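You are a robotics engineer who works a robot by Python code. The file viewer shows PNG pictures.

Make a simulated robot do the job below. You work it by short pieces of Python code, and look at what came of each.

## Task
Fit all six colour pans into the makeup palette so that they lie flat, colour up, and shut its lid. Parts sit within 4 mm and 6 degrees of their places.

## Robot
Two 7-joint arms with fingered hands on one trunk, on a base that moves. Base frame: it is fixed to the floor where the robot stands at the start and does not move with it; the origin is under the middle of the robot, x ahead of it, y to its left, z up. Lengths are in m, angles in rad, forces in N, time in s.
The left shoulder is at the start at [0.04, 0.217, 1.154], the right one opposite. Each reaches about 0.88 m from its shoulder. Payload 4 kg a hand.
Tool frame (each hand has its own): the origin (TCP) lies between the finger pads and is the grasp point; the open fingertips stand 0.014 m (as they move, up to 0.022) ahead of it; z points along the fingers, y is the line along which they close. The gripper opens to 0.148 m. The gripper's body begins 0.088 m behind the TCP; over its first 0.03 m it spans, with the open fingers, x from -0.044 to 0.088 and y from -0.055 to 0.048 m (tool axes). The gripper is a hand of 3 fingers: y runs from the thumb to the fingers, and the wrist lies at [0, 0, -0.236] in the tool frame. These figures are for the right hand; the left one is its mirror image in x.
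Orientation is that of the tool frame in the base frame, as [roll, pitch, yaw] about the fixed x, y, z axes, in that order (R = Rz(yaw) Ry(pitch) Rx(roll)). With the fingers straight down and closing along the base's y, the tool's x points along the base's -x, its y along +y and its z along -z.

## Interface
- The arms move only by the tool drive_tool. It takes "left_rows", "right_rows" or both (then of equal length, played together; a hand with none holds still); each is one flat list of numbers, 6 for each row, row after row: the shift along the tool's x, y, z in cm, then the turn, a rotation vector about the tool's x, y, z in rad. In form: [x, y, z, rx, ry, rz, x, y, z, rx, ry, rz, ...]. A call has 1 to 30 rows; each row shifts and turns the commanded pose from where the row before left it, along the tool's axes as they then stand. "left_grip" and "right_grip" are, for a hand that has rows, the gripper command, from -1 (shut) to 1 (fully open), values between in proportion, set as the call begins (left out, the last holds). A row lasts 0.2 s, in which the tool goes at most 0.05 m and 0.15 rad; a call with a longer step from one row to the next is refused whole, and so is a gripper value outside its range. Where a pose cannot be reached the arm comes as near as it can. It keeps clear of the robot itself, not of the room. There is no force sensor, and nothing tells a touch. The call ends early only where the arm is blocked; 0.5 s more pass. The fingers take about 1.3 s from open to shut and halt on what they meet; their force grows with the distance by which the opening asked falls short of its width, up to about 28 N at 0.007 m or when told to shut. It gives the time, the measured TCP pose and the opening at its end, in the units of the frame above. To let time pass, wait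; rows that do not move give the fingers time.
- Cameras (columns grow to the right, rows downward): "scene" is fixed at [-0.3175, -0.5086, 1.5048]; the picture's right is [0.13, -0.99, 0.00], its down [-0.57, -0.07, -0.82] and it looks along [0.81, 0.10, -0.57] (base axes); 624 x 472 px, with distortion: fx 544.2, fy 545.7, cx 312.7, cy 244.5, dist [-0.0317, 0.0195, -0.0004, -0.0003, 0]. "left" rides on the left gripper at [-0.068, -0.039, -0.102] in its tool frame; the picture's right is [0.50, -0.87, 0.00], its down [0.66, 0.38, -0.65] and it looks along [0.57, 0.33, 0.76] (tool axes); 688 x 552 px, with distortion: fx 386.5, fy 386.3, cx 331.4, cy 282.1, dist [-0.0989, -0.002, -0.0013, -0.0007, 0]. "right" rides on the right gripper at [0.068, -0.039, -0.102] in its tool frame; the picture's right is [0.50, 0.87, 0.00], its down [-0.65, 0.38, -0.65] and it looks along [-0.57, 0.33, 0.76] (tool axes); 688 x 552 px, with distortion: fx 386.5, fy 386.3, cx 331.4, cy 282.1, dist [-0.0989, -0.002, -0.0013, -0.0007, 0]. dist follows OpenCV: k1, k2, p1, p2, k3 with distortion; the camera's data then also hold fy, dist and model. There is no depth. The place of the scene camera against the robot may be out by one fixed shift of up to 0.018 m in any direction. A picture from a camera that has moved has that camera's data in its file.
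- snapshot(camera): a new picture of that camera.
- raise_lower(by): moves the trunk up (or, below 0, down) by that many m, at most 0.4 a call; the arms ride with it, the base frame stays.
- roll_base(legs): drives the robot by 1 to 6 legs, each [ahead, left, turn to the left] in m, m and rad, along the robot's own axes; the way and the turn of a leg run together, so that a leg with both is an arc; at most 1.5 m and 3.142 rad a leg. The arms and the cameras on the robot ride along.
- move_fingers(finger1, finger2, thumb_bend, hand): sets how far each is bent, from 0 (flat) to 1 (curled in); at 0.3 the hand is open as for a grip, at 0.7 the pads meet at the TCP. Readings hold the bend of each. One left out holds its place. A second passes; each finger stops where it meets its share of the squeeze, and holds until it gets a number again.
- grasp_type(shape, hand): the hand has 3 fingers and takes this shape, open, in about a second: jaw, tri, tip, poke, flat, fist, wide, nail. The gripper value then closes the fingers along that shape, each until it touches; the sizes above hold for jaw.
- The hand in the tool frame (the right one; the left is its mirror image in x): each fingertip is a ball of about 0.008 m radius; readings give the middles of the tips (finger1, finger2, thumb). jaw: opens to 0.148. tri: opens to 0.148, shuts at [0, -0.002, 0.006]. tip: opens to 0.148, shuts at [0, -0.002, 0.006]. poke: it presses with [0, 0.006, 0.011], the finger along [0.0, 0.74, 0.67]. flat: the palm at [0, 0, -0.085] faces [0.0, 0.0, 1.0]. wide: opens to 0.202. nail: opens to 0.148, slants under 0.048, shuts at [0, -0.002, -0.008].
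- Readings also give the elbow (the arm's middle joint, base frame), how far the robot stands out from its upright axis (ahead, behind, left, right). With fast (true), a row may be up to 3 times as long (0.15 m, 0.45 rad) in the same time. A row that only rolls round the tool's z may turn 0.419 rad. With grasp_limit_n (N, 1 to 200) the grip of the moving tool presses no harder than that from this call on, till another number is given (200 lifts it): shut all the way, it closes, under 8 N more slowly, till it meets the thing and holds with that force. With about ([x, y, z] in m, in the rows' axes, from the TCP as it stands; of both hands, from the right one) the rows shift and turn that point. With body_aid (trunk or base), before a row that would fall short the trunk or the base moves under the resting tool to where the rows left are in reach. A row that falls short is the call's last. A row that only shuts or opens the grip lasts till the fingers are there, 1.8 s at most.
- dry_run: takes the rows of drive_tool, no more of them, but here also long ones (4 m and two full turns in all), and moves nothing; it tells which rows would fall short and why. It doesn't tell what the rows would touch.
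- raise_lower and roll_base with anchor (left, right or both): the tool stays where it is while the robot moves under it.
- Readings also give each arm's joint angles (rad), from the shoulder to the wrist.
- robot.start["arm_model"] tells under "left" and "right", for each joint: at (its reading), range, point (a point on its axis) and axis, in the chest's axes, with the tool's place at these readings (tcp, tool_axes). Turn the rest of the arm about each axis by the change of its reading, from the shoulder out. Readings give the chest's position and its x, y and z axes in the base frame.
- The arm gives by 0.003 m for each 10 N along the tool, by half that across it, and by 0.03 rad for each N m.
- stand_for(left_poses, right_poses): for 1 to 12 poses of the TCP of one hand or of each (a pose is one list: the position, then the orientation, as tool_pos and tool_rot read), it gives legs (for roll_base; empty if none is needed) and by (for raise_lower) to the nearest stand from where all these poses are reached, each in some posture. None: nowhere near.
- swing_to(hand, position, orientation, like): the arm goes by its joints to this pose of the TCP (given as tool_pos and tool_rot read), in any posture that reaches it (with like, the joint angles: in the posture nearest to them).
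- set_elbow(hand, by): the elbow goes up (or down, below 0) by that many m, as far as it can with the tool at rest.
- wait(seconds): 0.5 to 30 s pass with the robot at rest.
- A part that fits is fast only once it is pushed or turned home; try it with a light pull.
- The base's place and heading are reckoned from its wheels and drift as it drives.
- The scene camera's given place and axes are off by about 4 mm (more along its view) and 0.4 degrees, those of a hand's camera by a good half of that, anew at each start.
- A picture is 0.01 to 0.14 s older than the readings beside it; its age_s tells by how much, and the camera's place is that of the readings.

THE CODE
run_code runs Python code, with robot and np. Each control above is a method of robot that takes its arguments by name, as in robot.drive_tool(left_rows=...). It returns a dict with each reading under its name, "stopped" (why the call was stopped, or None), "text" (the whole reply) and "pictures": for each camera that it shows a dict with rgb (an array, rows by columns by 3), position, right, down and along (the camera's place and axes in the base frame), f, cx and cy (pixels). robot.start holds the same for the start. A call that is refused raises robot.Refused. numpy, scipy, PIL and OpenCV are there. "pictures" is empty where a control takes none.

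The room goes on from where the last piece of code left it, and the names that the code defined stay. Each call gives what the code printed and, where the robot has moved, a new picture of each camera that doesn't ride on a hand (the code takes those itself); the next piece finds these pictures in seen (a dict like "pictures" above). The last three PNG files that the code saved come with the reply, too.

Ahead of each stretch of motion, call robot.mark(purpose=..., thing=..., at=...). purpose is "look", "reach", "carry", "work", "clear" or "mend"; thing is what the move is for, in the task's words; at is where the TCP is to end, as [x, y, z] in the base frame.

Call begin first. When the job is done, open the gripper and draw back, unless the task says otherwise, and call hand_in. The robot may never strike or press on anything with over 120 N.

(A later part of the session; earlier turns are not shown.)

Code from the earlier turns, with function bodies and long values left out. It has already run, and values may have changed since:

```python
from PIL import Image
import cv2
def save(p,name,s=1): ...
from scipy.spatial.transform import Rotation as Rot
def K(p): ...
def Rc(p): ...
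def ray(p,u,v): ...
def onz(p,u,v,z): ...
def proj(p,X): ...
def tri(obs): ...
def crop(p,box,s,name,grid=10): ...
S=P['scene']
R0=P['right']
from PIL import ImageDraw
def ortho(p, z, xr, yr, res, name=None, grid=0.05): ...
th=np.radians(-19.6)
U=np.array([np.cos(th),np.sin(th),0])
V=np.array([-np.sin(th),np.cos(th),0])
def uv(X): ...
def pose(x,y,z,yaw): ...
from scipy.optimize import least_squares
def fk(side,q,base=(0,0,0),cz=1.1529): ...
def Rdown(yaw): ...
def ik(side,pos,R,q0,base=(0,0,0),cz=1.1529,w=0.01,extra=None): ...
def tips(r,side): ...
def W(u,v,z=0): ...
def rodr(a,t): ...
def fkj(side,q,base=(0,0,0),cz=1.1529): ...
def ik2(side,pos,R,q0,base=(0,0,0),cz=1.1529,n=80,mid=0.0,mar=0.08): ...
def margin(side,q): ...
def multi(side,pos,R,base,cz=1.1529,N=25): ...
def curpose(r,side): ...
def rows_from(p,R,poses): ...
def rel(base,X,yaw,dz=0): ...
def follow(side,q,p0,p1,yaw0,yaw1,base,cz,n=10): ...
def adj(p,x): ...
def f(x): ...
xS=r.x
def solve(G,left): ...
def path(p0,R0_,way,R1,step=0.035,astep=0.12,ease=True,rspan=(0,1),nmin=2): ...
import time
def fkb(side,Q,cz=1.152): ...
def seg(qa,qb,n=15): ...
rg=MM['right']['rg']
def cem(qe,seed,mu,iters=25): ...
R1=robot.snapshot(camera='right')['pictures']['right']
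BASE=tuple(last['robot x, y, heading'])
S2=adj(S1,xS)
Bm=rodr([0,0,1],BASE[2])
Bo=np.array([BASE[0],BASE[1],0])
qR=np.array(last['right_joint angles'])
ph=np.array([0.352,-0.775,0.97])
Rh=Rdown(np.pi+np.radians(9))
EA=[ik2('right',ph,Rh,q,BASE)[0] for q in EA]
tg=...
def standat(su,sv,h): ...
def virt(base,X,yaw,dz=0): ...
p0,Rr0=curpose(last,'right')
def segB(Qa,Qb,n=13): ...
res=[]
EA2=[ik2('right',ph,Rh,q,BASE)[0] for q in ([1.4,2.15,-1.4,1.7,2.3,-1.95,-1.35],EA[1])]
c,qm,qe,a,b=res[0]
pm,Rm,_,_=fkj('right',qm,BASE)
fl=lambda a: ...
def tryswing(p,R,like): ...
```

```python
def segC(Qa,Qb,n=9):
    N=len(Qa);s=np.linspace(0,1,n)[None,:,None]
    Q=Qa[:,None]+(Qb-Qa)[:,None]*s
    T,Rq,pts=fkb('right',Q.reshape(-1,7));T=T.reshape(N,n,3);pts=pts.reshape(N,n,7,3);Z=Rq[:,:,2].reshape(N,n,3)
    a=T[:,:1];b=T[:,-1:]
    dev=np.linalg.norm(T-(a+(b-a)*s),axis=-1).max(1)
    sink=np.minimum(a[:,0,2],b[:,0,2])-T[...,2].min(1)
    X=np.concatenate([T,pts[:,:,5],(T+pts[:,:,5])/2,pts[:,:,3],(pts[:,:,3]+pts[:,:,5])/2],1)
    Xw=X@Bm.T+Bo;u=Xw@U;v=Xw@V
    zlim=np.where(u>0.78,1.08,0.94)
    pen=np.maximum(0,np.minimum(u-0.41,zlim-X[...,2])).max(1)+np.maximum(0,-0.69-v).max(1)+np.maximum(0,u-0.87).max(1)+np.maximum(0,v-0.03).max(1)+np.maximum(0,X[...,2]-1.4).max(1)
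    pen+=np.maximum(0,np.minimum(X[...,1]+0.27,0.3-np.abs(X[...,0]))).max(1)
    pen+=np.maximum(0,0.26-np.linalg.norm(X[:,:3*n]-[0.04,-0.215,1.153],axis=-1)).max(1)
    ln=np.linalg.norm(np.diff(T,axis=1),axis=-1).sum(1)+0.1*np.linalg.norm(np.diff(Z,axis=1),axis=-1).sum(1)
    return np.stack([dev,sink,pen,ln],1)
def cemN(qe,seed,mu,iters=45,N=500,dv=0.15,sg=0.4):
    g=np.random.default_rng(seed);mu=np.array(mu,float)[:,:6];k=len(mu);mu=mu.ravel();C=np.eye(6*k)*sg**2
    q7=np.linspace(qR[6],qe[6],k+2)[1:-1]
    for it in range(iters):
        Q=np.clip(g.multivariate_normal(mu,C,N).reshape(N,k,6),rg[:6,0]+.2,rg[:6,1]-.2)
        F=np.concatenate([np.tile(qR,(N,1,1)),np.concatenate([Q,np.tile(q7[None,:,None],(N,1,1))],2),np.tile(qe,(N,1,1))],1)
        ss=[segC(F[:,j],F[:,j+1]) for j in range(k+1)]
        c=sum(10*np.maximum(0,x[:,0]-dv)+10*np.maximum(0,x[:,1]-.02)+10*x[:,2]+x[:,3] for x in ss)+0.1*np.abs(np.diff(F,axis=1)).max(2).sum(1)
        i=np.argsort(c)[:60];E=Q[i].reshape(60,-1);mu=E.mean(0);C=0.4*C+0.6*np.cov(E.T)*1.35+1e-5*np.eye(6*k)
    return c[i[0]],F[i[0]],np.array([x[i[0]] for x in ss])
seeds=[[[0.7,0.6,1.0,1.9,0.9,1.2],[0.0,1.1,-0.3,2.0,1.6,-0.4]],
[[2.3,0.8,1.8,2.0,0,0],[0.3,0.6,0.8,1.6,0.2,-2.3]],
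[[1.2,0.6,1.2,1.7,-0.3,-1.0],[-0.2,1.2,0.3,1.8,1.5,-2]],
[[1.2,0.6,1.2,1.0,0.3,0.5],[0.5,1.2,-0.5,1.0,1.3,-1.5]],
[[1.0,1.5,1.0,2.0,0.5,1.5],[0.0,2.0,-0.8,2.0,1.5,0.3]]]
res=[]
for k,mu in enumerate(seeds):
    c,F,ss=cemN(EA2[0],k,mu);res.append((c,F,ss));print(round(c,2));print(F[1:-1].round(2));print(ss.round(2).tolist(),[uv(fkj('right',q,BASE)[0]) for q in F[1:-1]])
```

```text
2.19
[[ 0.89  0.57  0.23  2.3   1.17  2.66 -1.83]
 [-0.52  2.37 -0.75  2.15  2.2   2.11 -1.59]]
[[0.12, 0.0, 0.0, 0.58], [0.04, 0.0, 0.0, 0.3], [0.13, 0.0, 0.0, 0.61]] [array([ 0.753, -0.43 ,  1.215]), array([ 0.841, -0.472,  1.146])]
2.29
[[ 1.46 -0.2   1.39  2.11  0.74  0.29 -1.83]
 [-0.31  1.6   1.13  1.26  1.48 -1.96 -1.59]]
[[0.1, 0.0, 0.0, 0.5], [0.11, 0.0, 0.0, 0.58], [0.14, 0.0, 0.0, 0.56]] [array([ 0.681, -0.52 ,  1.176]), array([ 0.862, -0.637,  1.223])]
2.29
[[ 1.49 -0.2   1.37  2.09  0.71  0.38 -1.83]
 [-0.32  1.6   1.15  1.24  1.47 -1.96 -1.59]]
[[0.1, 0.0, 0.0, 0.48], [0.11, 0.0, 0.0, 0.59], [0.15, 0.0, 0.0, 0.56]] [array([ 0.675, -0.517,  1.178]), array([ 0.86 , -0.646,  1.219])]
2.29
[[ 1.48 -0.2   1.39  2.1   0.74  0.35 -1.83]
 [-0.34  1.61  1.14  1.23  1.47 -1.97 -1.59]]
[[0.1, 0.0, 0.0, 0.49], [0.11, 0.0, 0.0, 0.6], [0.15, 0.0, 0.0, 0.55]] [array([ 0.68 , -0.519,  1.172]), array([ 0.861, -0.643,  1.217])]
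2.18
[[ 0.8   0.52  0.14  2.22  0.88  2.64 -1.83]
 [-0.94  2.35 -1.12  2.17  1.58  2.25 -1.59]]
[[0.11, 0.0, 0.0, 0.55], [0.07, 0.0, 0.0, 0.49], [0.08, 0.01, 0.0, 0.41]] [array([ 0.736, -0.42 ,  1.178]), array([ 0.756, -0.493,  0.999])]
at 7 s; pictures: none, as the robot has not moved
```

```python
F=res[1][1]
for qa,qb in zip(F[:-1],F[1:]):
    for s in np.linspace(0,1,5):
        f_=fkj('right',qa+(qb-qa)*s,BASE);print(uv(f_[0]),uv(f_[2][5]),uv(f_[2][3]))
def swq(q):
    p,R,_,_=fkj('right',q,BASE); return tryswing(p,R,q)
robot.mark(purpose='reach',thing='brown colour pan',at=fl(ph))
r=swq(F[2]);stage=2
if r is None: r=swq(F[1]);stage=1
if r:
    last=r; pv=robot.snapshot(camera='right')['pictures']['right']; save(pv,'right.png'); print(stage,pv['position'],pv['along'],pv['right'])
```

```text
[ 0.448 -0.485  1.105] [ 0.447 -0.485  1.341] [ 0.638 -0.287  1.296]
[ 0.436 -0.503  1.116] [ 0.52  -0.451  1.33 ] [ 0.652 -0.214  1.265]
[ 0.467 -0.539  1.147] [ 0.588 -0.405  1.298] [ 0.651 -0.143  1.222]
[ 0.555 -0.555  1.177] [ 0.644 -0.348  1.245] [ 0.633 -0.078  1.172]
[ 0.681 -0.52   1.176] [ 0.678 -0.284  1.173] [ 0.598 -0.022  1.12 ]
[ 0.681 -0.52   1.176] [ 0.678 -0.284  1.173] [ 0.598 -0.022  1.12 ]
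[ 0.753 -0.622  1.231] [ 0.68  -0.439  1.101] [ 0.623 -0.194  0.979]
[ 0.828 -0.65   1.255] [ 0.641 -0.575  1.133] [ 0.561 -0.388  0.941]
[ 0.869 -0.649  1.229] [ 0.636 -0.625  1.255] [ 0.498 -0.525  1.034]
[ 0.862 -0.637  1.223] [ 0.707 -0.55   1.378] [ 0.503 -0.544  1.187]
[ 0.862 -0.637  1.223] [ 0.707 -0.55   1.378] [ 0.503 -0.544  1.187]
[ 0.862 -0.571  1.238] [ 0.712 -0.489  1.4  ] [ 0.494 -0.541  1.232]
[ 0.81  -0.58   1.206] [ 0.69  -0.493  1.389] [ 0.45  -0.557  1.261]
[ 0.714 -0.622  1.114] [ 0.649 -0.551  1.329] [ 0.382 -0.583  1.251]
[ 0.592 -0.612  0.97 ] [ 0.592 -0.612  1.206] [ 0.313 -0.602  1.192]
clock: 18.2
left_tool_pos: [0.3385, 0.2488, 0.6912]
left_tool_rot: [3.138, -0.002, -2.269]
left_finger_gap: 0.1479
left_shape: jaw
left_bend: [0.3, 0.3, 0.3]
left_fingertips: [[-0.0717, 0.041, 0.0062], [0.0713, 0.0413, 0.0061], [-0.0001, -0.0819, 0.0059]]
left_joint angles: [0.991, 1.229, -1.822, 2.251, -2.653, 1.325, -0.021]
left_elbow: [0.1958, 0.4495, 1.0694]
right_tool_pos: [0.5986, -0.8896, 1.2235]
right_tool_rot: [-2.352, 0.356, -2.761]
right_finger_gap: 0.1479
right_shape: jaw
right_bend: [0.3, 0.3, 0.3]
right_fingertips: [[0.0713, 0.0411, 0.0051], [-0.07, 0.042, 0.0059], [0.0003, -0.0831, 0.0054]]
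right_joint angles: [0.449, 2.005, -0.309, 1.288, 1.782, -1.349, -1.607]
right_elbow: [0.2251, -0.6684, 1.2973]
trunk travel left (down, up): [-0.325, 0.181]
robot x, y, heading: [0.1308, -0.1215, 0.171]
stands out: [0.415, 0.276, 0.62, 0.911]
chest position: [0.1338, -0.1252, 1.1527]
chest axes: [[0.9856, 0.1691, -0.0021], [-0.1691, 0.9856, 0.0008], [0.0022, -0.0005, 1.0]]
2 [ 0.4895 -0.8866  1.2918] [ 0.8547  0.011  -0.5189] [-0.4624  0.4702 -0.7517]
at 18 s; pictures: scene, right.png
```

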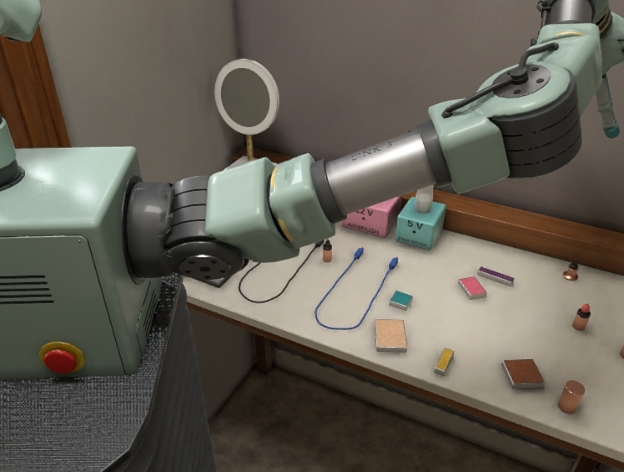

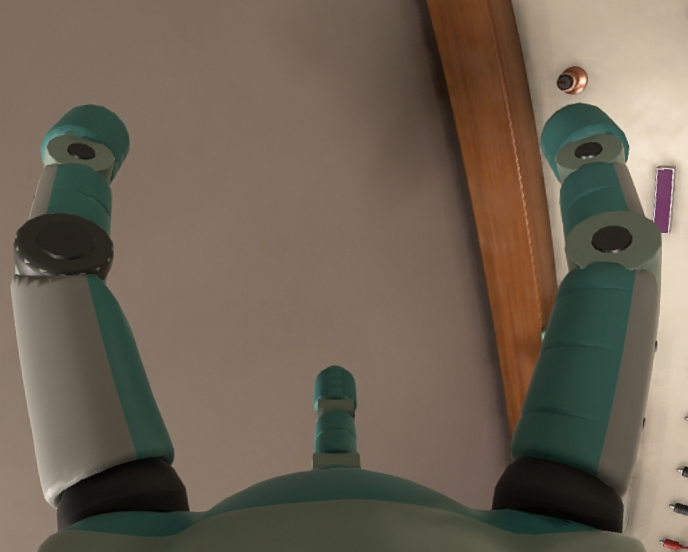

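```python
def now(): return curpose(last,'right')
LOG=[];PICS=[]
def snap(tag=None):
    r=robot.snapshot(camera='right');p=r['pictures']['right']
    p=dict(p);p['tool']=now();p['tips']=np.array(last['right_fingertips']);p['tag']=tag
    PICS.append(p);return p
def brief(r):
    print('t',r['clock'],'pos',r['right_tool_pos'],'rot',r['right_tool_rot'],'gap',r['right_finger_gap'],'stopped',r['stopped'])
    print('  bend',r['right_bend'],'tips',r['right_fingertips'],'q',r['right_joint angles'],'chest z',r['chest position'][2])
    LOG.append((r['right_shape'],r['right_bend'],r['right_fingertips']))
CMD=[None]
def go(poses,start=None,**kw):
    global last
    p,R=start if start is not None else (CMD[0] if CMD[0] is not None else now())
    rows=rows_from(p,R,poses)
    assert len(poses)<=30,len(poses)
    r=robot.drive_tool(right_rows=rows,**kw); last=r; brief(r)
    extra=[l for l in r['text'].split('\n') if 'short' in l or 'block' in l or 'back' in l]
    if extra: print(extra)
    CMD[0]=poses[-1] if not r['stopped'] and not extra else None
    pn,Rn=now();print('  err mm',((pn-poses[-1][0])*1000).round(1),'rot',Rot.from_matrix(Rn@poses[-1][1].T).as_rotvec().round(4))
    return r
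p0,Rr0=now()
ph=np.array([0.350,-0.778,0.93]);Rh=Rdown(np.pi+np.radians(8))
seq=[(ph,Rh)]+[(W(*tg[n],z),Rdown(np.pi+th+np.radians(dy))) for n,z,dy in [('brown',0.82,28),('brown',0.9,28),('peach',0.92,10),('palY',0.92,0),('palB',0.9,0),('palB',0.82,0),('palP',0.82,0),('palU',0.82,0),('palU',0.92,0),('pink',0.92,0),('purple',0.82,0),('teal',0.9,0),('peach',0.82,0)]]
print(robot.dry_run(right_rows=rows_from(p0,Rr0,seq))['text'])
poses=path(p0,Rr0,[(0.40,-0.80,1.08),ph],Rh,step=0.04,rspan=(0,0.8))
d=robot.dry_run(right_rows=rows_from(p0,Rr0,poses))['text'];print(len(poses),d)
if 'every row' in d:
    robot.mark(purpose='reach',thing='brown colour pan',at=fl(ph))
    go(poses,right_grip=0.45,grasp_limit_n=6)
    R2=snap('brown hover');save(R2,'right.png',1.5)
```

```text
every row is in reach
right fingertips at the last pose, as now bent (base frame): [[0.358, -0.51, 0.812], [0.492, -0.557, 0.812], [0.384, -0.649, 0.813]]
13 every row is in reach
right fingertips at the last pose, as now bent (base frame): [[0.273, -0.748, 0.924], [0.413, -0.728, 0.923], [0.36, -0.86, 0.924]]
t 21.4 pos [0.3484, -0.7792, 0.93] rot [-3.137, 0.0, -2.995] gap 0.1077 stopped None
  bend [0.41, 0.41, 0.41] tips [[0.0531, 0.0303, 0.0057], [-0.0526, 0.0314, 0.0053], [-0.0004, -0.062, 0.0053]] q [0.977, 2.19, -1.422, 1.726, 2.26, -1.403, -1.642] chest z 1.1521
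  err mm [-1.6 -1.2  0. ] rot [-0.0045 -0.0007  0.007 ]
at 21 s; pictures: scene, right.png
```

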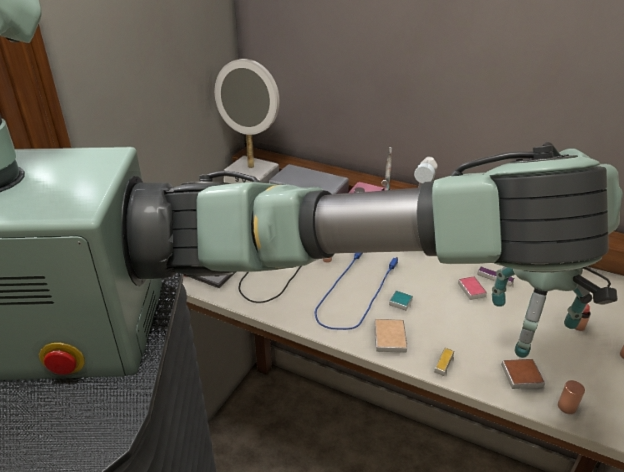

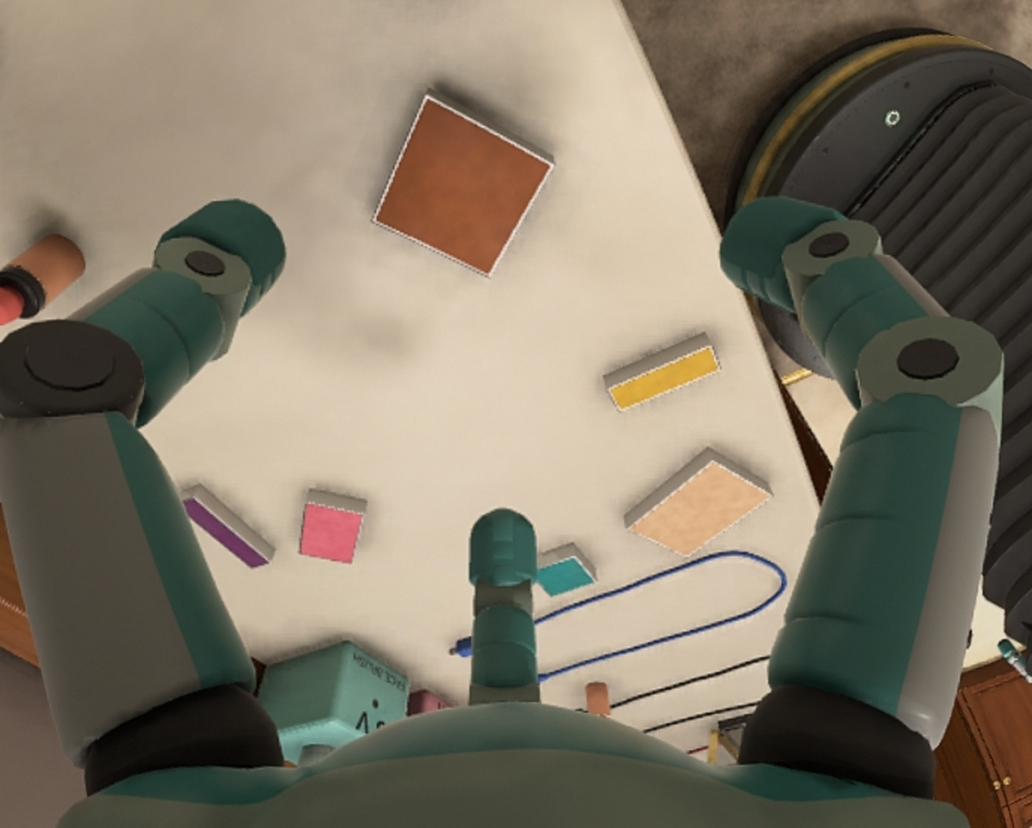

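```python
def over(p,box,s,name,pts=(),lines=(),circles=(),grid=10,gain=1.0):
    x0,y0,x1,y1=box
    a=p['rgb'][y0:y1,x0:x1].astype(float)
    if gain!=1: a=255*(a/255)**(1/gain)
    im=Image.fromarray(a.clip(0,255).astype('u1')).resize(((x1-x0)*s,(y1-y0)*s),Image.BICUBIC);d=ImageDraw.Draw(im)
    T=lambda uv_:[((u-x0+.5)*s,(v-y0+.5)*s) for u,v in uv_]
    if grid:
        for x in range((x0//grid+1)*grid,x1,grid):
            X=(x-x0+.5)*s; d.line([(X,0),(X,8)],fill='cyan'); d.text((X-8,9),str(x),fill='cyan')
        for y in range((y0//grid+1)*grid,y1,grid):
            Y=(y-y0+.5)*s; d.line([(0,Y),(8,Y)],fill='cyan'); d.text((10,Y-5),str(y),fill='cyan')
    for X in pts:
        (u,v),=T(proj(p,X)); d.line([(u-4,v),(u+4,v)],fill='red');d.line([(u,v-4),(u,v+4)],fill='red')
    for Lz in lines:
        col='lime'
        if isinstance(Lz,tuple): Lz,col=Lz
        Lz=np.array(Lz);Q=np.concatenate([np.linspace(a,b,8) for a,b in zip(Lz[:-1],Lz[1:])]); d.line(T(proj(p,Q)),fill=col)
    for c,rad in circles:
        n=c-p['position'];D=np.linalg.norm(n);n/=D;e1=np.cross(n,[0.3,0.2,1]);e1/=np.linalg.norm(e1);e2=np.cross(n,e1)
        t=np.linspace(0,2*np.pi,40)[:,None];rr=rad*np.sqrt(1-(rad/D)**2)
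        d.line(T(proj(p,c-n*rad**2/D+rr*(np.cos(t)*e1+np.sin(t)*e2))),fill='yellow')
    if name: im.save(name)
    return im
def wtips(p): return p['tool'][0]+p['tips']@p['tool'][1].T
def sheet(ims,name):
    Wd=sum(i.width for i in ims);H=max(i.height for i in ims);o=Image.new('RGB',(Wd,H));x=0
    for i in ims:o.paste(i,(x,0));x+=i.width
    o.save(name)
R1=dict(R1);r1=None
T2=wtips(R2);cs=[(t,0.008) for t in T2]
sheet([over(R2,(0,120,200,290),4,None,T2,circles=cs,gain=1.5),over(R2,(470,120,688,290),4,None,T2,circles=cs,gain=1.5)],'a.png')
sheet([over(R2,(300,325,380,480),6,None,T2,circles=cs,gain=1.5),over(R2,(240,50,380,195),7,None)],'b.png')
print((R2['position']-R2['tool'][0])@R2['tool'][1], R2['tool'][1].T@Rc(R2))
```

```text
[ 0.06843725 -0.04019856 -0.10201646] [[ 0.50138467 -0.65503768 -0.56527785]
 [ 0.865224    0.38027495  0.32676963]
 [ 0.00091458 -0.65292924  0.75741836]]
at 21 s; pictures: a.png, b.png
```

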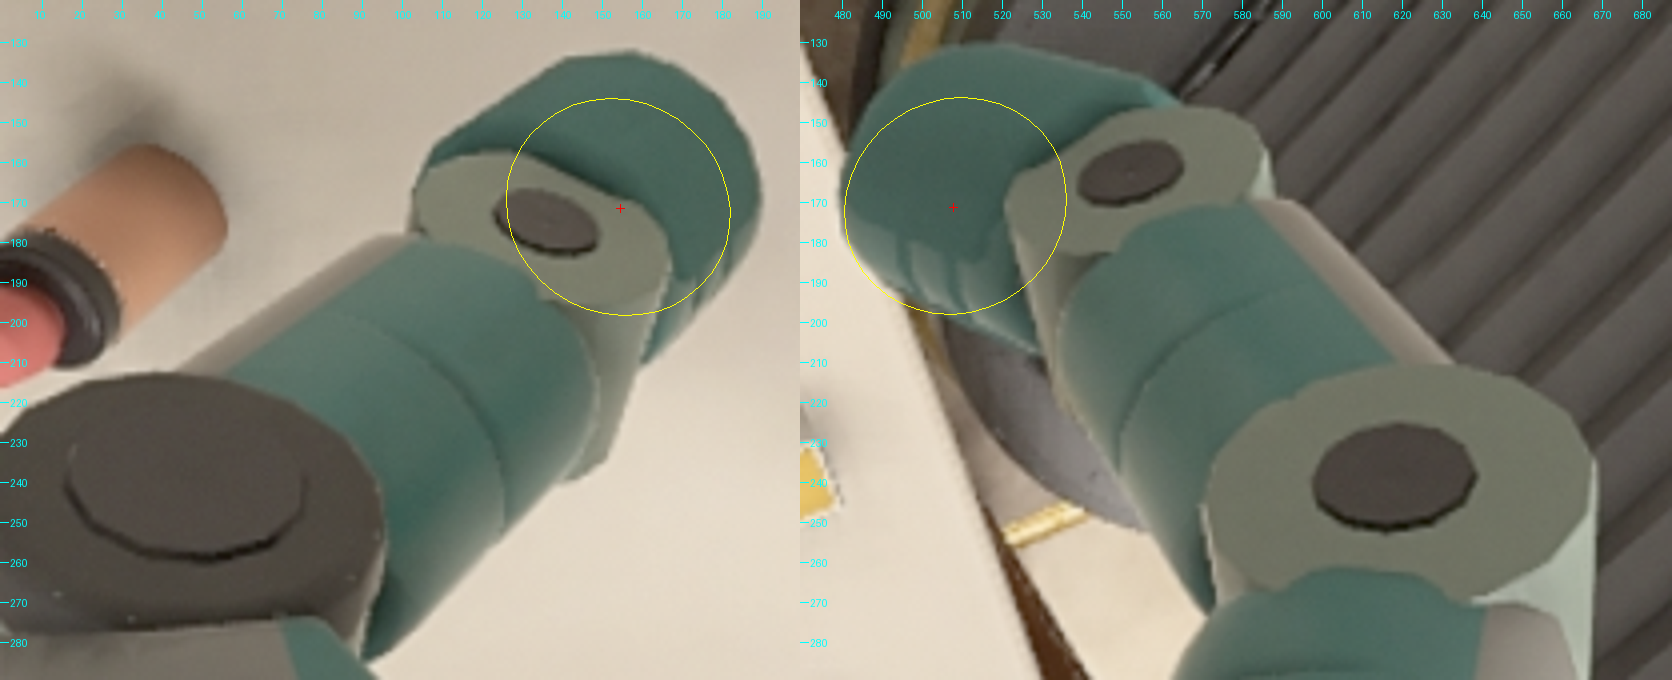

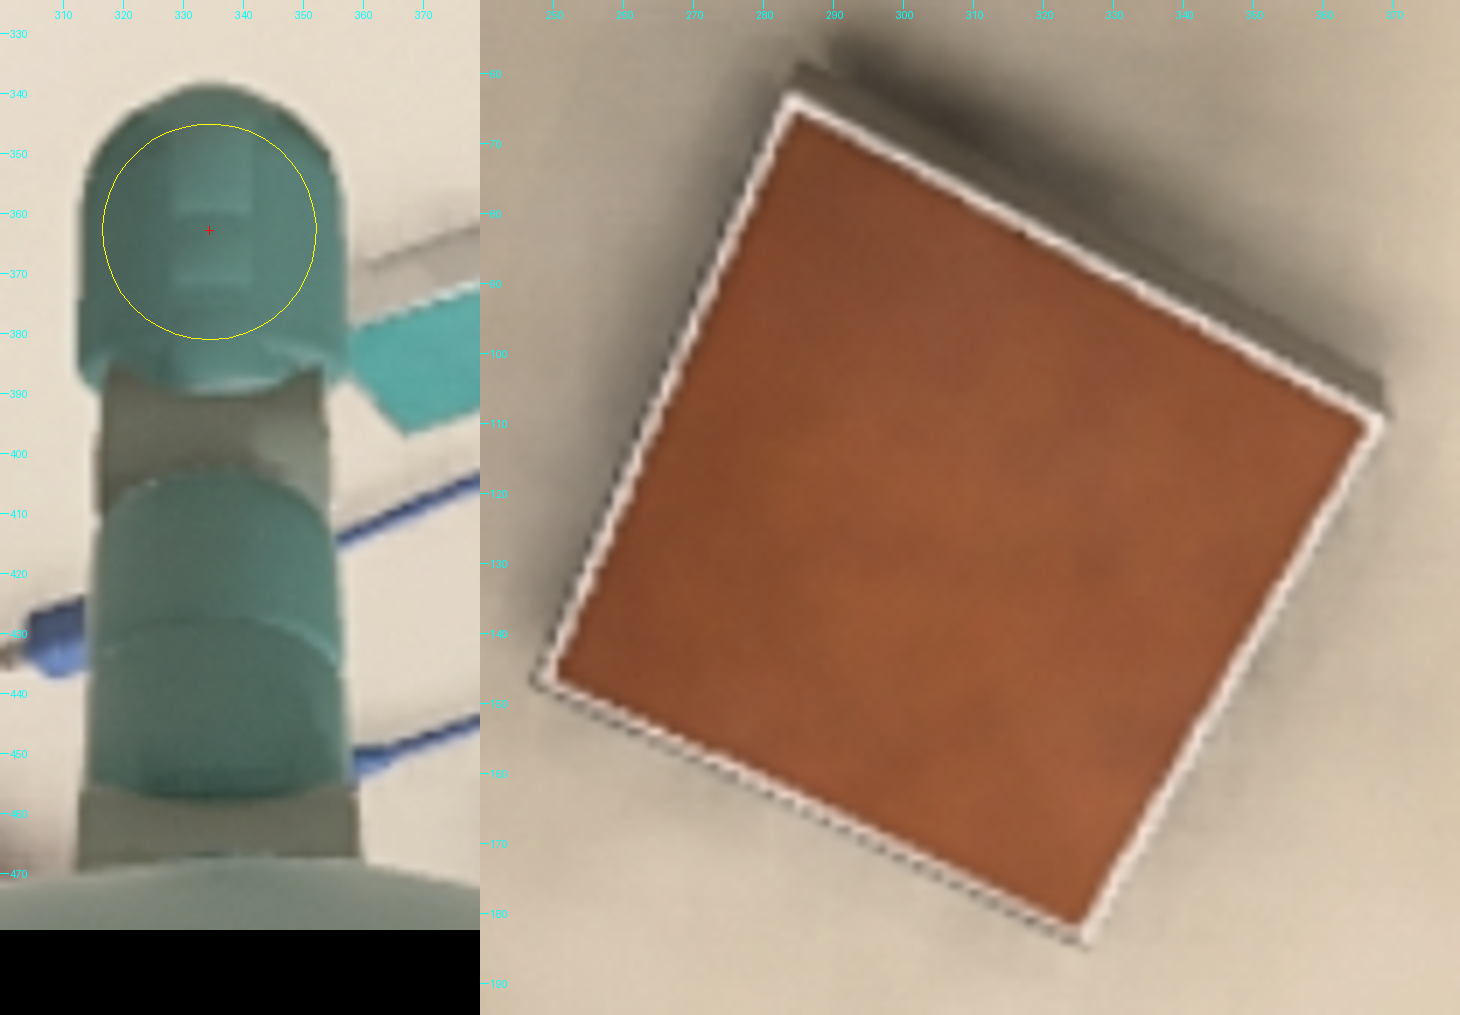

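```python
from scipy.ndimage import map_coordinates
def rect(x,y,a,l,w,z):
    c,s=np.cos(a),np.sin(a)
    return np.array([[x+c*i*l/2-s*j*w/2,y+s*i*l/2+c*j*w/2,z] for i,j in [(-1,-1),(1,-1),(1,1),(-1,1)]])
def samp(img,P_): return np.stack([map_coordinates(img[...,k],[P_[...,1],P_[...,0]],order=1,mode='nearest') for k in range(3)],-1)
CH=np.array([[1,-1,0],[0.5,0.5,-1]]).T
COL=dict(brown=(150,85,52),peach=(235,185,140),yellow=(205,160,50),teal=(60,150,140),pink=(220,90,110),purple=(105,50,90))
def colour_edges(p,name,Cn,rad=5,n=14,skip=()):
    """sub-pixel points on the outline of the colour field; Cn = corners guess (world)"""
    img=p['rgb'].astype(float);out=[];cen=proj(p,Cn.mean(0))[0]
    ref=np.array(COL[name],float);dirc=(ref/ref.mean()-np.array([200,185,162])/182.3)@CH;dirc/=np.linalg.norm(dirc)
    for k in range(4):
        if k in skip:continue
        a,b=Cn[k],Cn[(k+1)%4];Lp=np.linalg.norm(proj(p,a)-proj(p,b));m=min(0.3,3/Lp)
        for t in np.linspace(m,1-m,max(3,min(n*2,int(Lp/3)))):
            X=a+(b-a)*t;q=proj(p,[X,X+(b-a)*1e-3]);tn=q[1]-q[0];tn/=np.linalg.norm(tn);nn=np.array([tn[1],-tn[0]])
            if nn@(q[0]-cen)<0:nn=-nn
            s=np.arange(-rad-2,rad+2.01,0.25);Pn=q[0]+s[:,None]*nn
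            if Pn.min()<1 or Pn[:,0].max()>img.shape[1]-2 or Pn[:,1].max()>img.shape[0]-2:continue
            c=np.mean([samp(img,Pn+tn*o) for o in(-1,0,1)],0);ch=(c@CH)@dirc
            g=ch[:-8]-ch[8:];i=np.argmax(g)+4
            ci=c[max(0,i-12):max(1,i-7)].mean(0);e=ci/ci.mean()-ref/ref.mean()
            hi=ch[max(0,i-10):i].max();lo=ch[i:i+10].min()
            if np.linalg.norm(e)>0.3 or hi-lo<14:continue
            w=np.clip(-np.diff(ch)[max(0,i-7):i+7],0,None)**2;ss=(s[:-1]+.125)[max(0,i-7):i+7]
            out.append((k,q[0]+nn*(w@ss/w.sum())))
    return out
def edge_res(p,Cn,pts):
    r=[];o=np.array(p['position'])
    uvs=np.array([u for k,u in pts])[:,None];nrm=cv2.undistortPointsIter(uvs,K(p),np.array(p['dist'],float),None,None,(3,30,1e-9))[:,0]
    D=np.c_[nrm,np.ones(len(nrm))]@Rc(p).T;ks=np.array([k for k,u in pts])
    N=np.cross(Cn-o,np.roll(Cn,-1,0)-o);Nc=N@Rc(p);N=N/np.linalg.norm(Nc[:,:2],axis=1)[:,None]
    return (D*N[ks]).sum(1)*p['f']
PAN=dict(brown=[0.354,-0.790,np.radians(8),.0505,.0505],peach=[0.4165,-0.571,np.radians(3),.067,.050],yellow=[0.3635,-0.6625,np.radians(-21),.050,.0145],teal=[0.514,-0.591,np.radians(-20),.032,.032],pink=[0.567,-0.733,np.radians(20),.050,.032],purple=[0.610,-0.785,np.radians(63),.067,.0145])
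ZT=0.812
def fitpan(p,name,x0,z,free=3,rads=(6,3,2),skip=()):
    x=np.array(x0,float)
    for rad in rads:
        pts=colour_edges(p,name,rect(*x,z),rad,skip=skip)
        if len(pts)<8:return None
        f=lambda y:np.r_[edge_res(p,rect(*np.r_[y,x[free:]],z),pts),(y-x[:free])*np.array([20,20,1,20,20])[:free]]
        r=least_squares(f,x[:free],loss='soft_l1',f_scale=0.3,x_scale=np.array([1e-3,1e-3,.02,1e-3,1e-3])[:free]);x[:free]=r.x
    return x,pts,np.median(np.abs(r.fun))
OBS={}
for vn,p in [('R1',R1),('R2',R2),('S',S2)]:
    for n in PAN:
        o=fitpan(p,n,PAN[n],ZT,5,rads=(6,3,2) if vn!='S' else (2,1.5))
        if o: 
            print(vn,n,(o[0][[0,1,3,4]]*1000).round(1),np.degrees(o[0][2]).round(1),len(o[1]),[sum(k==j for k,_ in o[1]) for j in range(4)],round(o[2],2));OBS[vn,n]=o
over(R2,(110,50,530,410),3,'a.png',lines=[np.r_[rect(*OBS['R2',n][0],ZT),rect(*OBS['R2',n][0],ZT)[:1]] for n in PAN if ('R2',n) in OBS],grid=20)
```

```text
R1 brown [ 354.2 -789.8   49.6   49.5] 10.4 57 [14, 18, 17, 8] 0.05
R1 peach [ 416.5 -571.2   67.2   49.2] 4.6 60 [17, 13, 16, 14] 0.05
R1 yellow [ 365.  -662.5   49.5   14. ] -21.9 38 [15, 4, 15, 4] 0.03
R1 teal [ 514.2 -590.8   32.3   32.1] -21.0 30 [7, 8, 7, 8] 0.04
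R1 purple [ 616.3 -785.8   65.9   13. ] 59.6 8 [3, 0, 2, 3] 0.02
R2 brown [ 354.1 -794.2   49.5   49.4] 10.5 110 [28, 27, 27, 28] 0.05
R2 peach [ 415.3 -576.9   66.6   48.7] 4.8 72 [23, 13, 22, 14] 0.1
R2 yellow [ 364.5 -667.6   49.5   14. ] -21.7 57 [24, 5, 23, 5] 0.03
R2 teal [ 512.6 -595.9   32.5   31.8] -19.9 33 [9, 7, 10, 7] 0.04
R2 pink [ 569.  -735.9   50.1   32.3] 20.9 45 [11, 11, 11, 12] 0.06
R2 purple [ 613.1 -787.5   67.7   14.5] 64.1 46 [20, 3, 21, 2] 0.03
S brown [ 353.3 -790.6   48.9   49. ] 10.5 34 [8, 9, 8, 9] 0.05
S peach [ 416.3 -571.    67.7   49.7] 4.7 35 [9, 9, 8, 9] 0.03
S yellow [ 364.7 -662.8   49.2   14.2] -21.6 20 [7, 3, 7, 3] 0.02
S teal [ 513.7 -590.5   31.9   32.4] -20.9 16 [3, 5, 3, 5] 0.02
S pink [ 569.3 -731.9   50.5   32.5] 21.4 21 [6, 4, 6, 5] 0.02
S purple [ 613.1 -784.1   67.9   14. ] 64.1 27 [11, 2, 11, 3] 0.02
at 21 s; pictures: a.png
```

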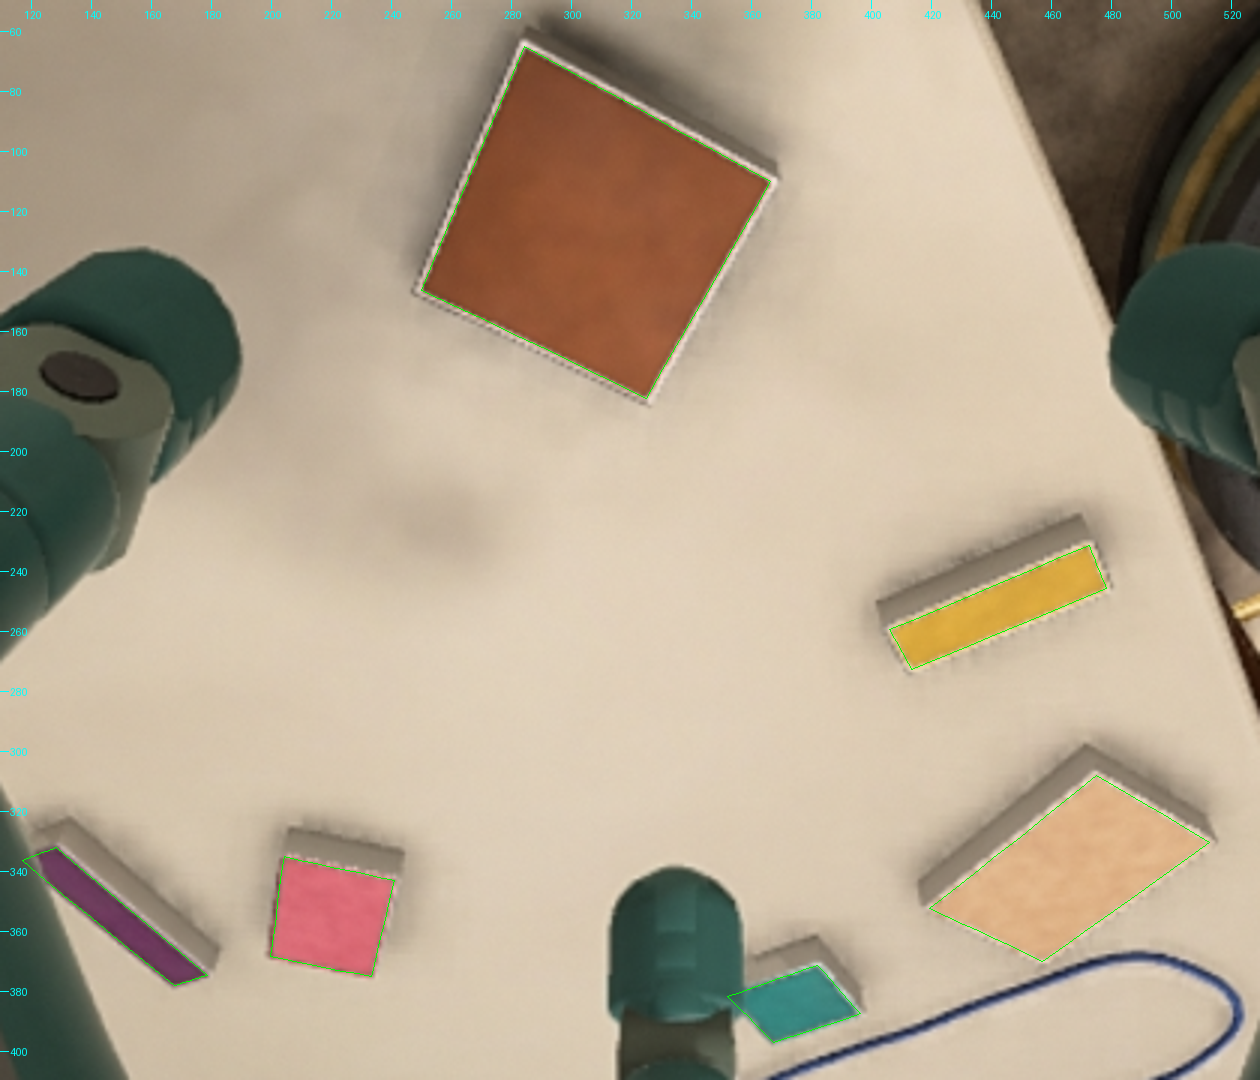

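```python
def toolcam(p):
    q=dict(p);t,R=p['tool'];q['position']=(p['position']-t)@R;M=R.T@Rc(p);q['right'],q['down'],q['along']=M.T;return q
TC=toolcam(R2)
def infinger(u,v,az,off):
    e=np.array([np.cos(az),np.sin(az),0]);n=np.array([-e[1],e[0],0]);o=TC['position']
    if n@o<0:n=-n
    d=ray(TC,u,v);X=o+d*(off-n@o)/(n@d);return np.round([X@e,X[2]],4)
for n,a in dict(distal=(552,162.5),mid=(618,238.5),distal_open=(588,149.5),mid_open=(611.5,238.5),base=(575,500)).items():print('f1',n,infinger(*a,np.radians(30),0.0095))
for n,a in dict(distal=(135.5,174.5),mid=(46,239),distal_open=(81,151),mid_open=(63,237)).items():print('th',n,infinger(*a,np.radians(-90),0.0095))
# pan height from the lower edges
for n,uvp,k in [('yellow',(469.5,221.5),0),('yellow',(401,250),1),('peach',(471.5,298),0),('peach',(415,344),1),('pink',(205.5,325.5),0),('pink',(244,333),3)]:
    x=OBS['R2',n][0].copy();x[3:]+=0.0023;Cn=rect(*x,ZT);k=np.argmin(np.linalg.norm(proj(R2,Cn-[0,0,.012])-uvp,axis=1))
    hs=np.arange(0.006,0.016,0.0001);e=[np.linalg.norm(proj(R2,Cn[k]-[0,0,h])[0]-uvp) for h in hs];print(n,hs[np.argmin(e)].round(4),np.min(e).round(2))
# lid: right top corner from scene and first hand picture; left bar from R1
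print(uv(tri([(adj(S,xS),259,201),(R0,267,476)])[0]),uv(tri([(adj(S,xS),251,253),(R0,287,418)])[0]))
for vv,(p,a) in [(-0.047,(adj(S,xS),(258,201))),(-0.047,(adj(S,xS),(251,253))),(0.087,(adj(S,xS),(202,236))),(0.087,(adj(S,xS),(205.5,203)))]:
    d=ray(p,*a);o=p['position'];print(uv(o+d*(vv-o@V)/(d@V)))
over(R2,(395,215,530,375),7,'a.png');over(R2,(190,315,255,385),12,'b.png')
```

```text
f1 distal [ 0.068  -0.0134]
f1 mid [ 0.0666 -0.0456]
f1 distal_open [ 0.0766 -0.0146]
f1 mid_open [ 0.0657 -0.045 ]
f1 base [ 0.041  -0.0861]
th distal [ 0.062 -0.015]
th mid [ 0.0668 -0.0463]
th distal_open [ 0.0756 -0.0154]
th mid_open [ 0.0647 -0.0442]
yellow 0.0101 0.29
yellow 0.0112 0.88
peach 0.0103 0.19
peach 0.0101 0.92
pink 0.0099 0.26
pink 0.0109 0.6
[ 0.721 -0.048  0.916] [ 0.679 -0.048  0.81 ]
[ 0.721 -0.047  0.916]
[ 0.68  -0.047  0.809]
[0.687 0.087 0.807]
[0.714 0.087 0.879]
at 21 s; pictures: a.png, b.png
```

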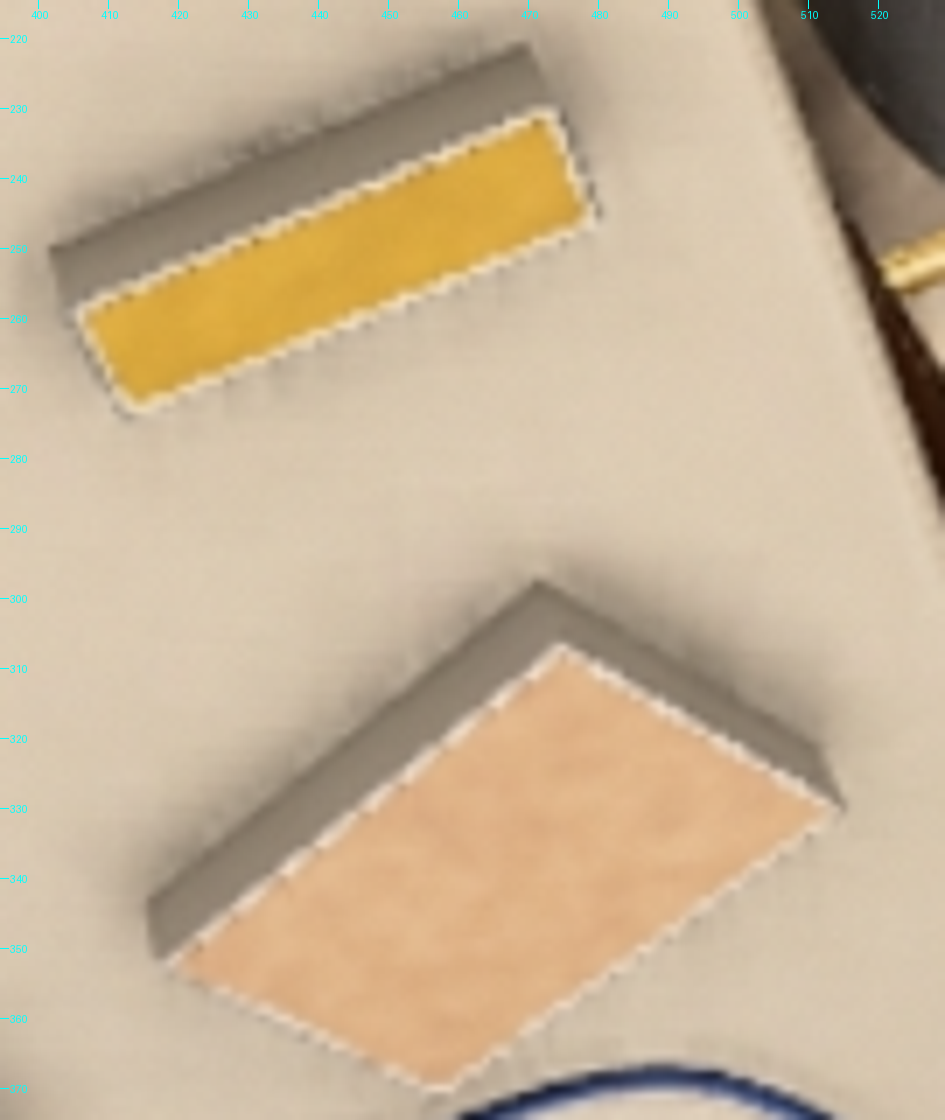

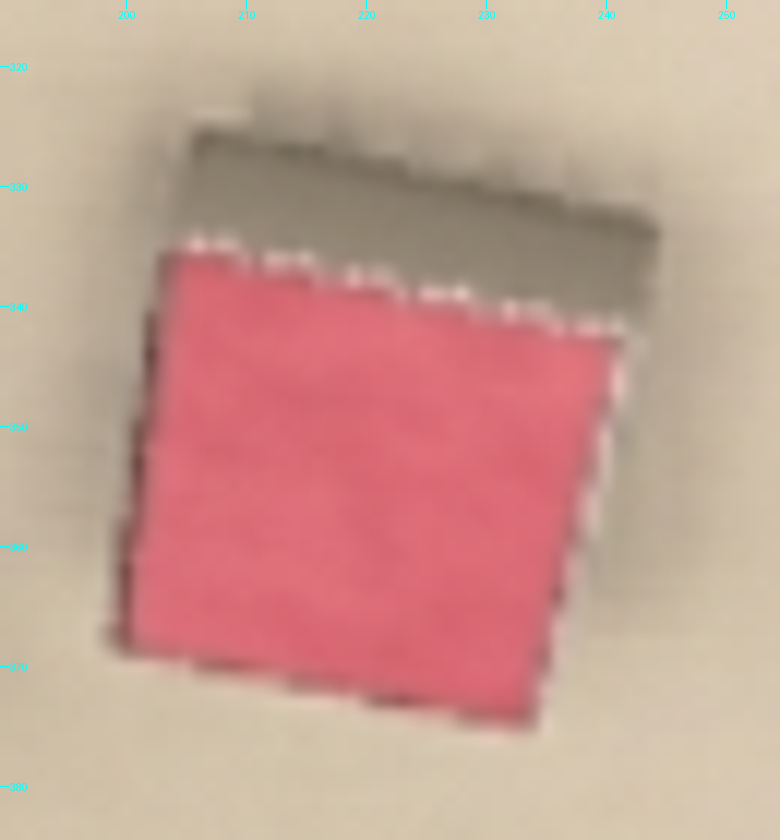

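```python
def bend(r): return float(0.3+(0.082-r)/0.185)
def fingers(rf=None,rt=None,r1=None,r2=None):
    global last
    kw={}
    if rf is not None: kw.update(finger1=bend(rf),finger2=bend(rf))
    if r1 is not None: kw.update(finger1=bend(r1))
    if r2 is not None: kw.update(finger2=bend(r2))
    if rt is not None: kw.update(thumb_bend=bend(rt))
    last=robot.move_fingers(hand='right',**kw);brief(last);return last
for n in PAN: PAN[n]=list(OBS['R2',n][0])
CS=dict(brown=(.0495,.0495),peach=(.0672,.0495),yellow=(.0495,.0141),teal=(.0318,.0318),pink=(.0495,.0318),purple=(.0672,.0141))
for n in PAN: PAN[n][3:]=CS[n]
def grasp_pose(x,y,ydir,off,z):
    """ydir: world azimuth of the tool's y; off: pan centre lies this far toward the thumb"""
    return np.array([x+off*np.cos(ydir),y+off*np.sin(ydir),z]),Rdown(np.pi+ydir-np.pi/2)
fingers(rf=0.029)
x,y,a=PAN['brown'][:3]
pg,Rg=grasp_pose(x,y,a+np.pi/2,0.0233,0.838)
robot.mark(purpose='reach',thing='brown colour pan',at=fl([pg[0],pg[1],0.821]))
go(path(*CMD[0],[pg],Rg,step=0.03))
R3=snap('brown near');save(R3,'right.png',1.5)
for z in [0.810,0.812,0.814]:
    o=fitpan(R3,'brown',PAN['brown'],z,5);print(z,(o[0][[0,1,3,4]]*1000).round(2),np.degrees(o[0][2]).round(2),len(o[1]),round(o[2],2))
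    o=fitpan(R2,'brown',PAN['brown'],z,5);print(z,(o[0][[0,1,3,4]]*1000).round(2),np.degrees(o[0][2]).round(2),len(o[1]),round(o[2],2))
print(toolcam(R3)['position'],toolcam(R3)['along'])
```

```text
t 22.8 pos [0.3482, -0.7792, 0.93] rot [-3.137, 0.0, -2.995] gap 0.0753 stopped None
  bend [0.52, 0.52, 0.42] tips [[0.0358, 0.0212, 0.0068], [-0.0365, 0.0208, 0.006], [-0.0004, -0.062, 0.0053]] q [0.977, 2.19, -1.422, 1.726, 2.26, -1.403, -1.641] chest z 1.1521
t 24.5 pos [0.3484, -0.7716, 0.8382] rot [3.138, -0.007, -2.959] gap 0.0667 stopped None
  bend [0.58, 0.58, 0.42] tips [[0.0258, 0.0152, 0.0062], [-0.0257, 0.0152, 0.0065], [-0.0004, -0.062, 0.0053]] q [1.091, 2.084, -1.7, 1.721, 2.068, -1.178, -1.693] chest z 1.1521
  err mm [-1.4 -0.3  0.2] rot [ 0.0023  0.0075 -0.0008]
0.81 [ 355.01 -793.98   49.77   49.73] 10.57 112 0.06
0.81 [ 354.68 -793.88   49.91   49.89] 10.51 110 0.05
0.812 [ 353.99 -794.45   49.     48.96] 10.57 112 0.06
0.812 [ 354.06 -794.19   49.46   49.44] 10.51 110 0.05
0.814 [ 352.98 -794.92   48.24   48.2 ] 10.57 112 0.06
0.814 [ 353.45 -794.5    49.01   48.99] 10.51 110 0.05
[ 0.06869203 -0.04067417 -0.10136842] [-0.56636665  0.32607913  0.75690238]
at 25 s; pictures: scene, right.png
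```

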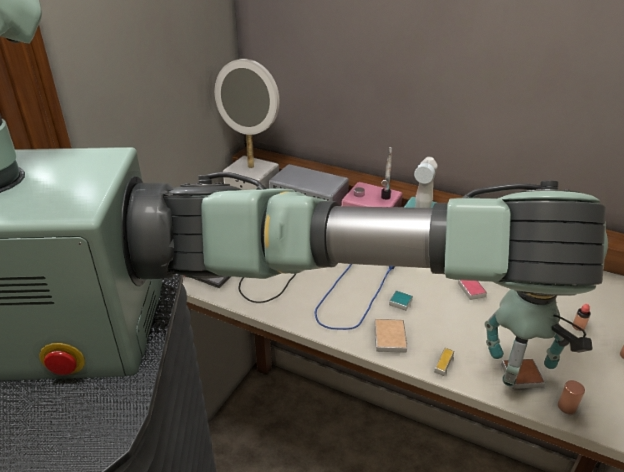

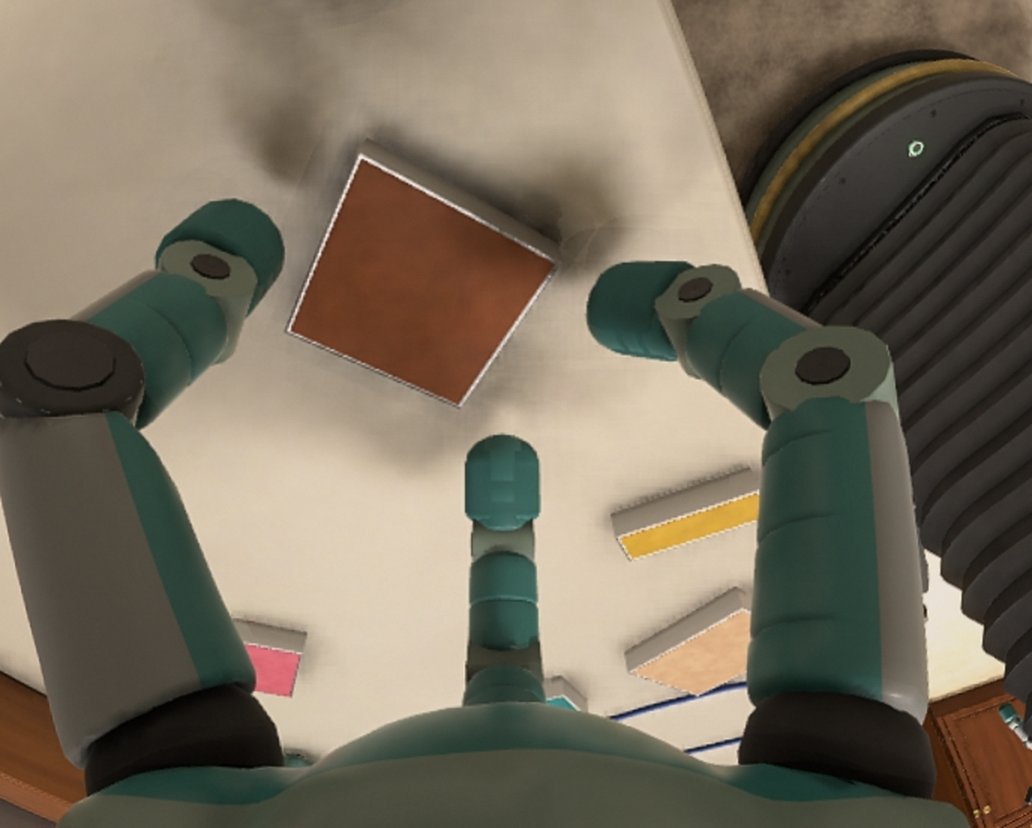

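```python
ZT=0.8095
CS=dict(brown=(.05,.05),peach=(.068,.05),yellow=(.05,.014),teal=(.032,.032),pink=(.05,.032),purple=(.068,.014))
for n in PAN: PAN[n][3:]=CS[n]
PAN['brown']=list(fitpan(R3,'brown',PAN['brown'],ZT)[0])
def comp(p,R):
    """command that should land on (p,R), given the present offset between command and reading"""
    pn,Rn=now();pc,Rcm=CMD[0]
    return np.array(p)-(pn-pc),(Rcm@Rn.T)@R
x,y,a=PAN['brown'][:3]
pg,Rg=grasp_pose(x,y,a+np.pi/2,0.0235,0.8115)
pc,Rcm=comp(pg,Rg)
poses=[(pc+[0,0,dz],Rcm) for dz in (0.018,0.010,0.005,0.002,0.0)]
go(poses)
R4=snap('brown touch');T4=wtips(R4);print(T4.round(4))
over(R4,(90,80,520,400),3,'right.png',T4,circles=[(t,0.008) for t in T4],grid=20)
o=fitpan(R4,'brown',PAN['brown'],ZT,5);print((o[0][[0,1,3,4]]*1000).round(2),np.degrees(o[0][2]).round(2),len(o[1]),round(o[2],2))
```

```text
t 25.9 pos [0.3505, -0.7706, 0.815] rot [-3.134, 0.003, -2.958] gap 0.066 stopped None
  bend [0.58, 0.58, 0.42] tips [[0.0265, 0.0139, 0.0062], [-0.0251, 0.0138, 0.0058], [-0.0004, -0.062, 0.0053]] q [1.112, 2.051, -1.775, 1.705, 2.019, -1.096, -1.705] chest z 1.1519
  err mm [-1.9 -0.2  3.7] rot [-0.0047  0.0032 -0.0019]
[[ 0.3219 -0.7618  0.8086]
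 [ 0.3727 -0.7525  0.8092]
 [ 0.3622 -0.8315  0.8102]]
[ 354.34 -793.41   49.85   49.81] 10.38 112 0.07
at 26 s; pictures: scene, right.png
```

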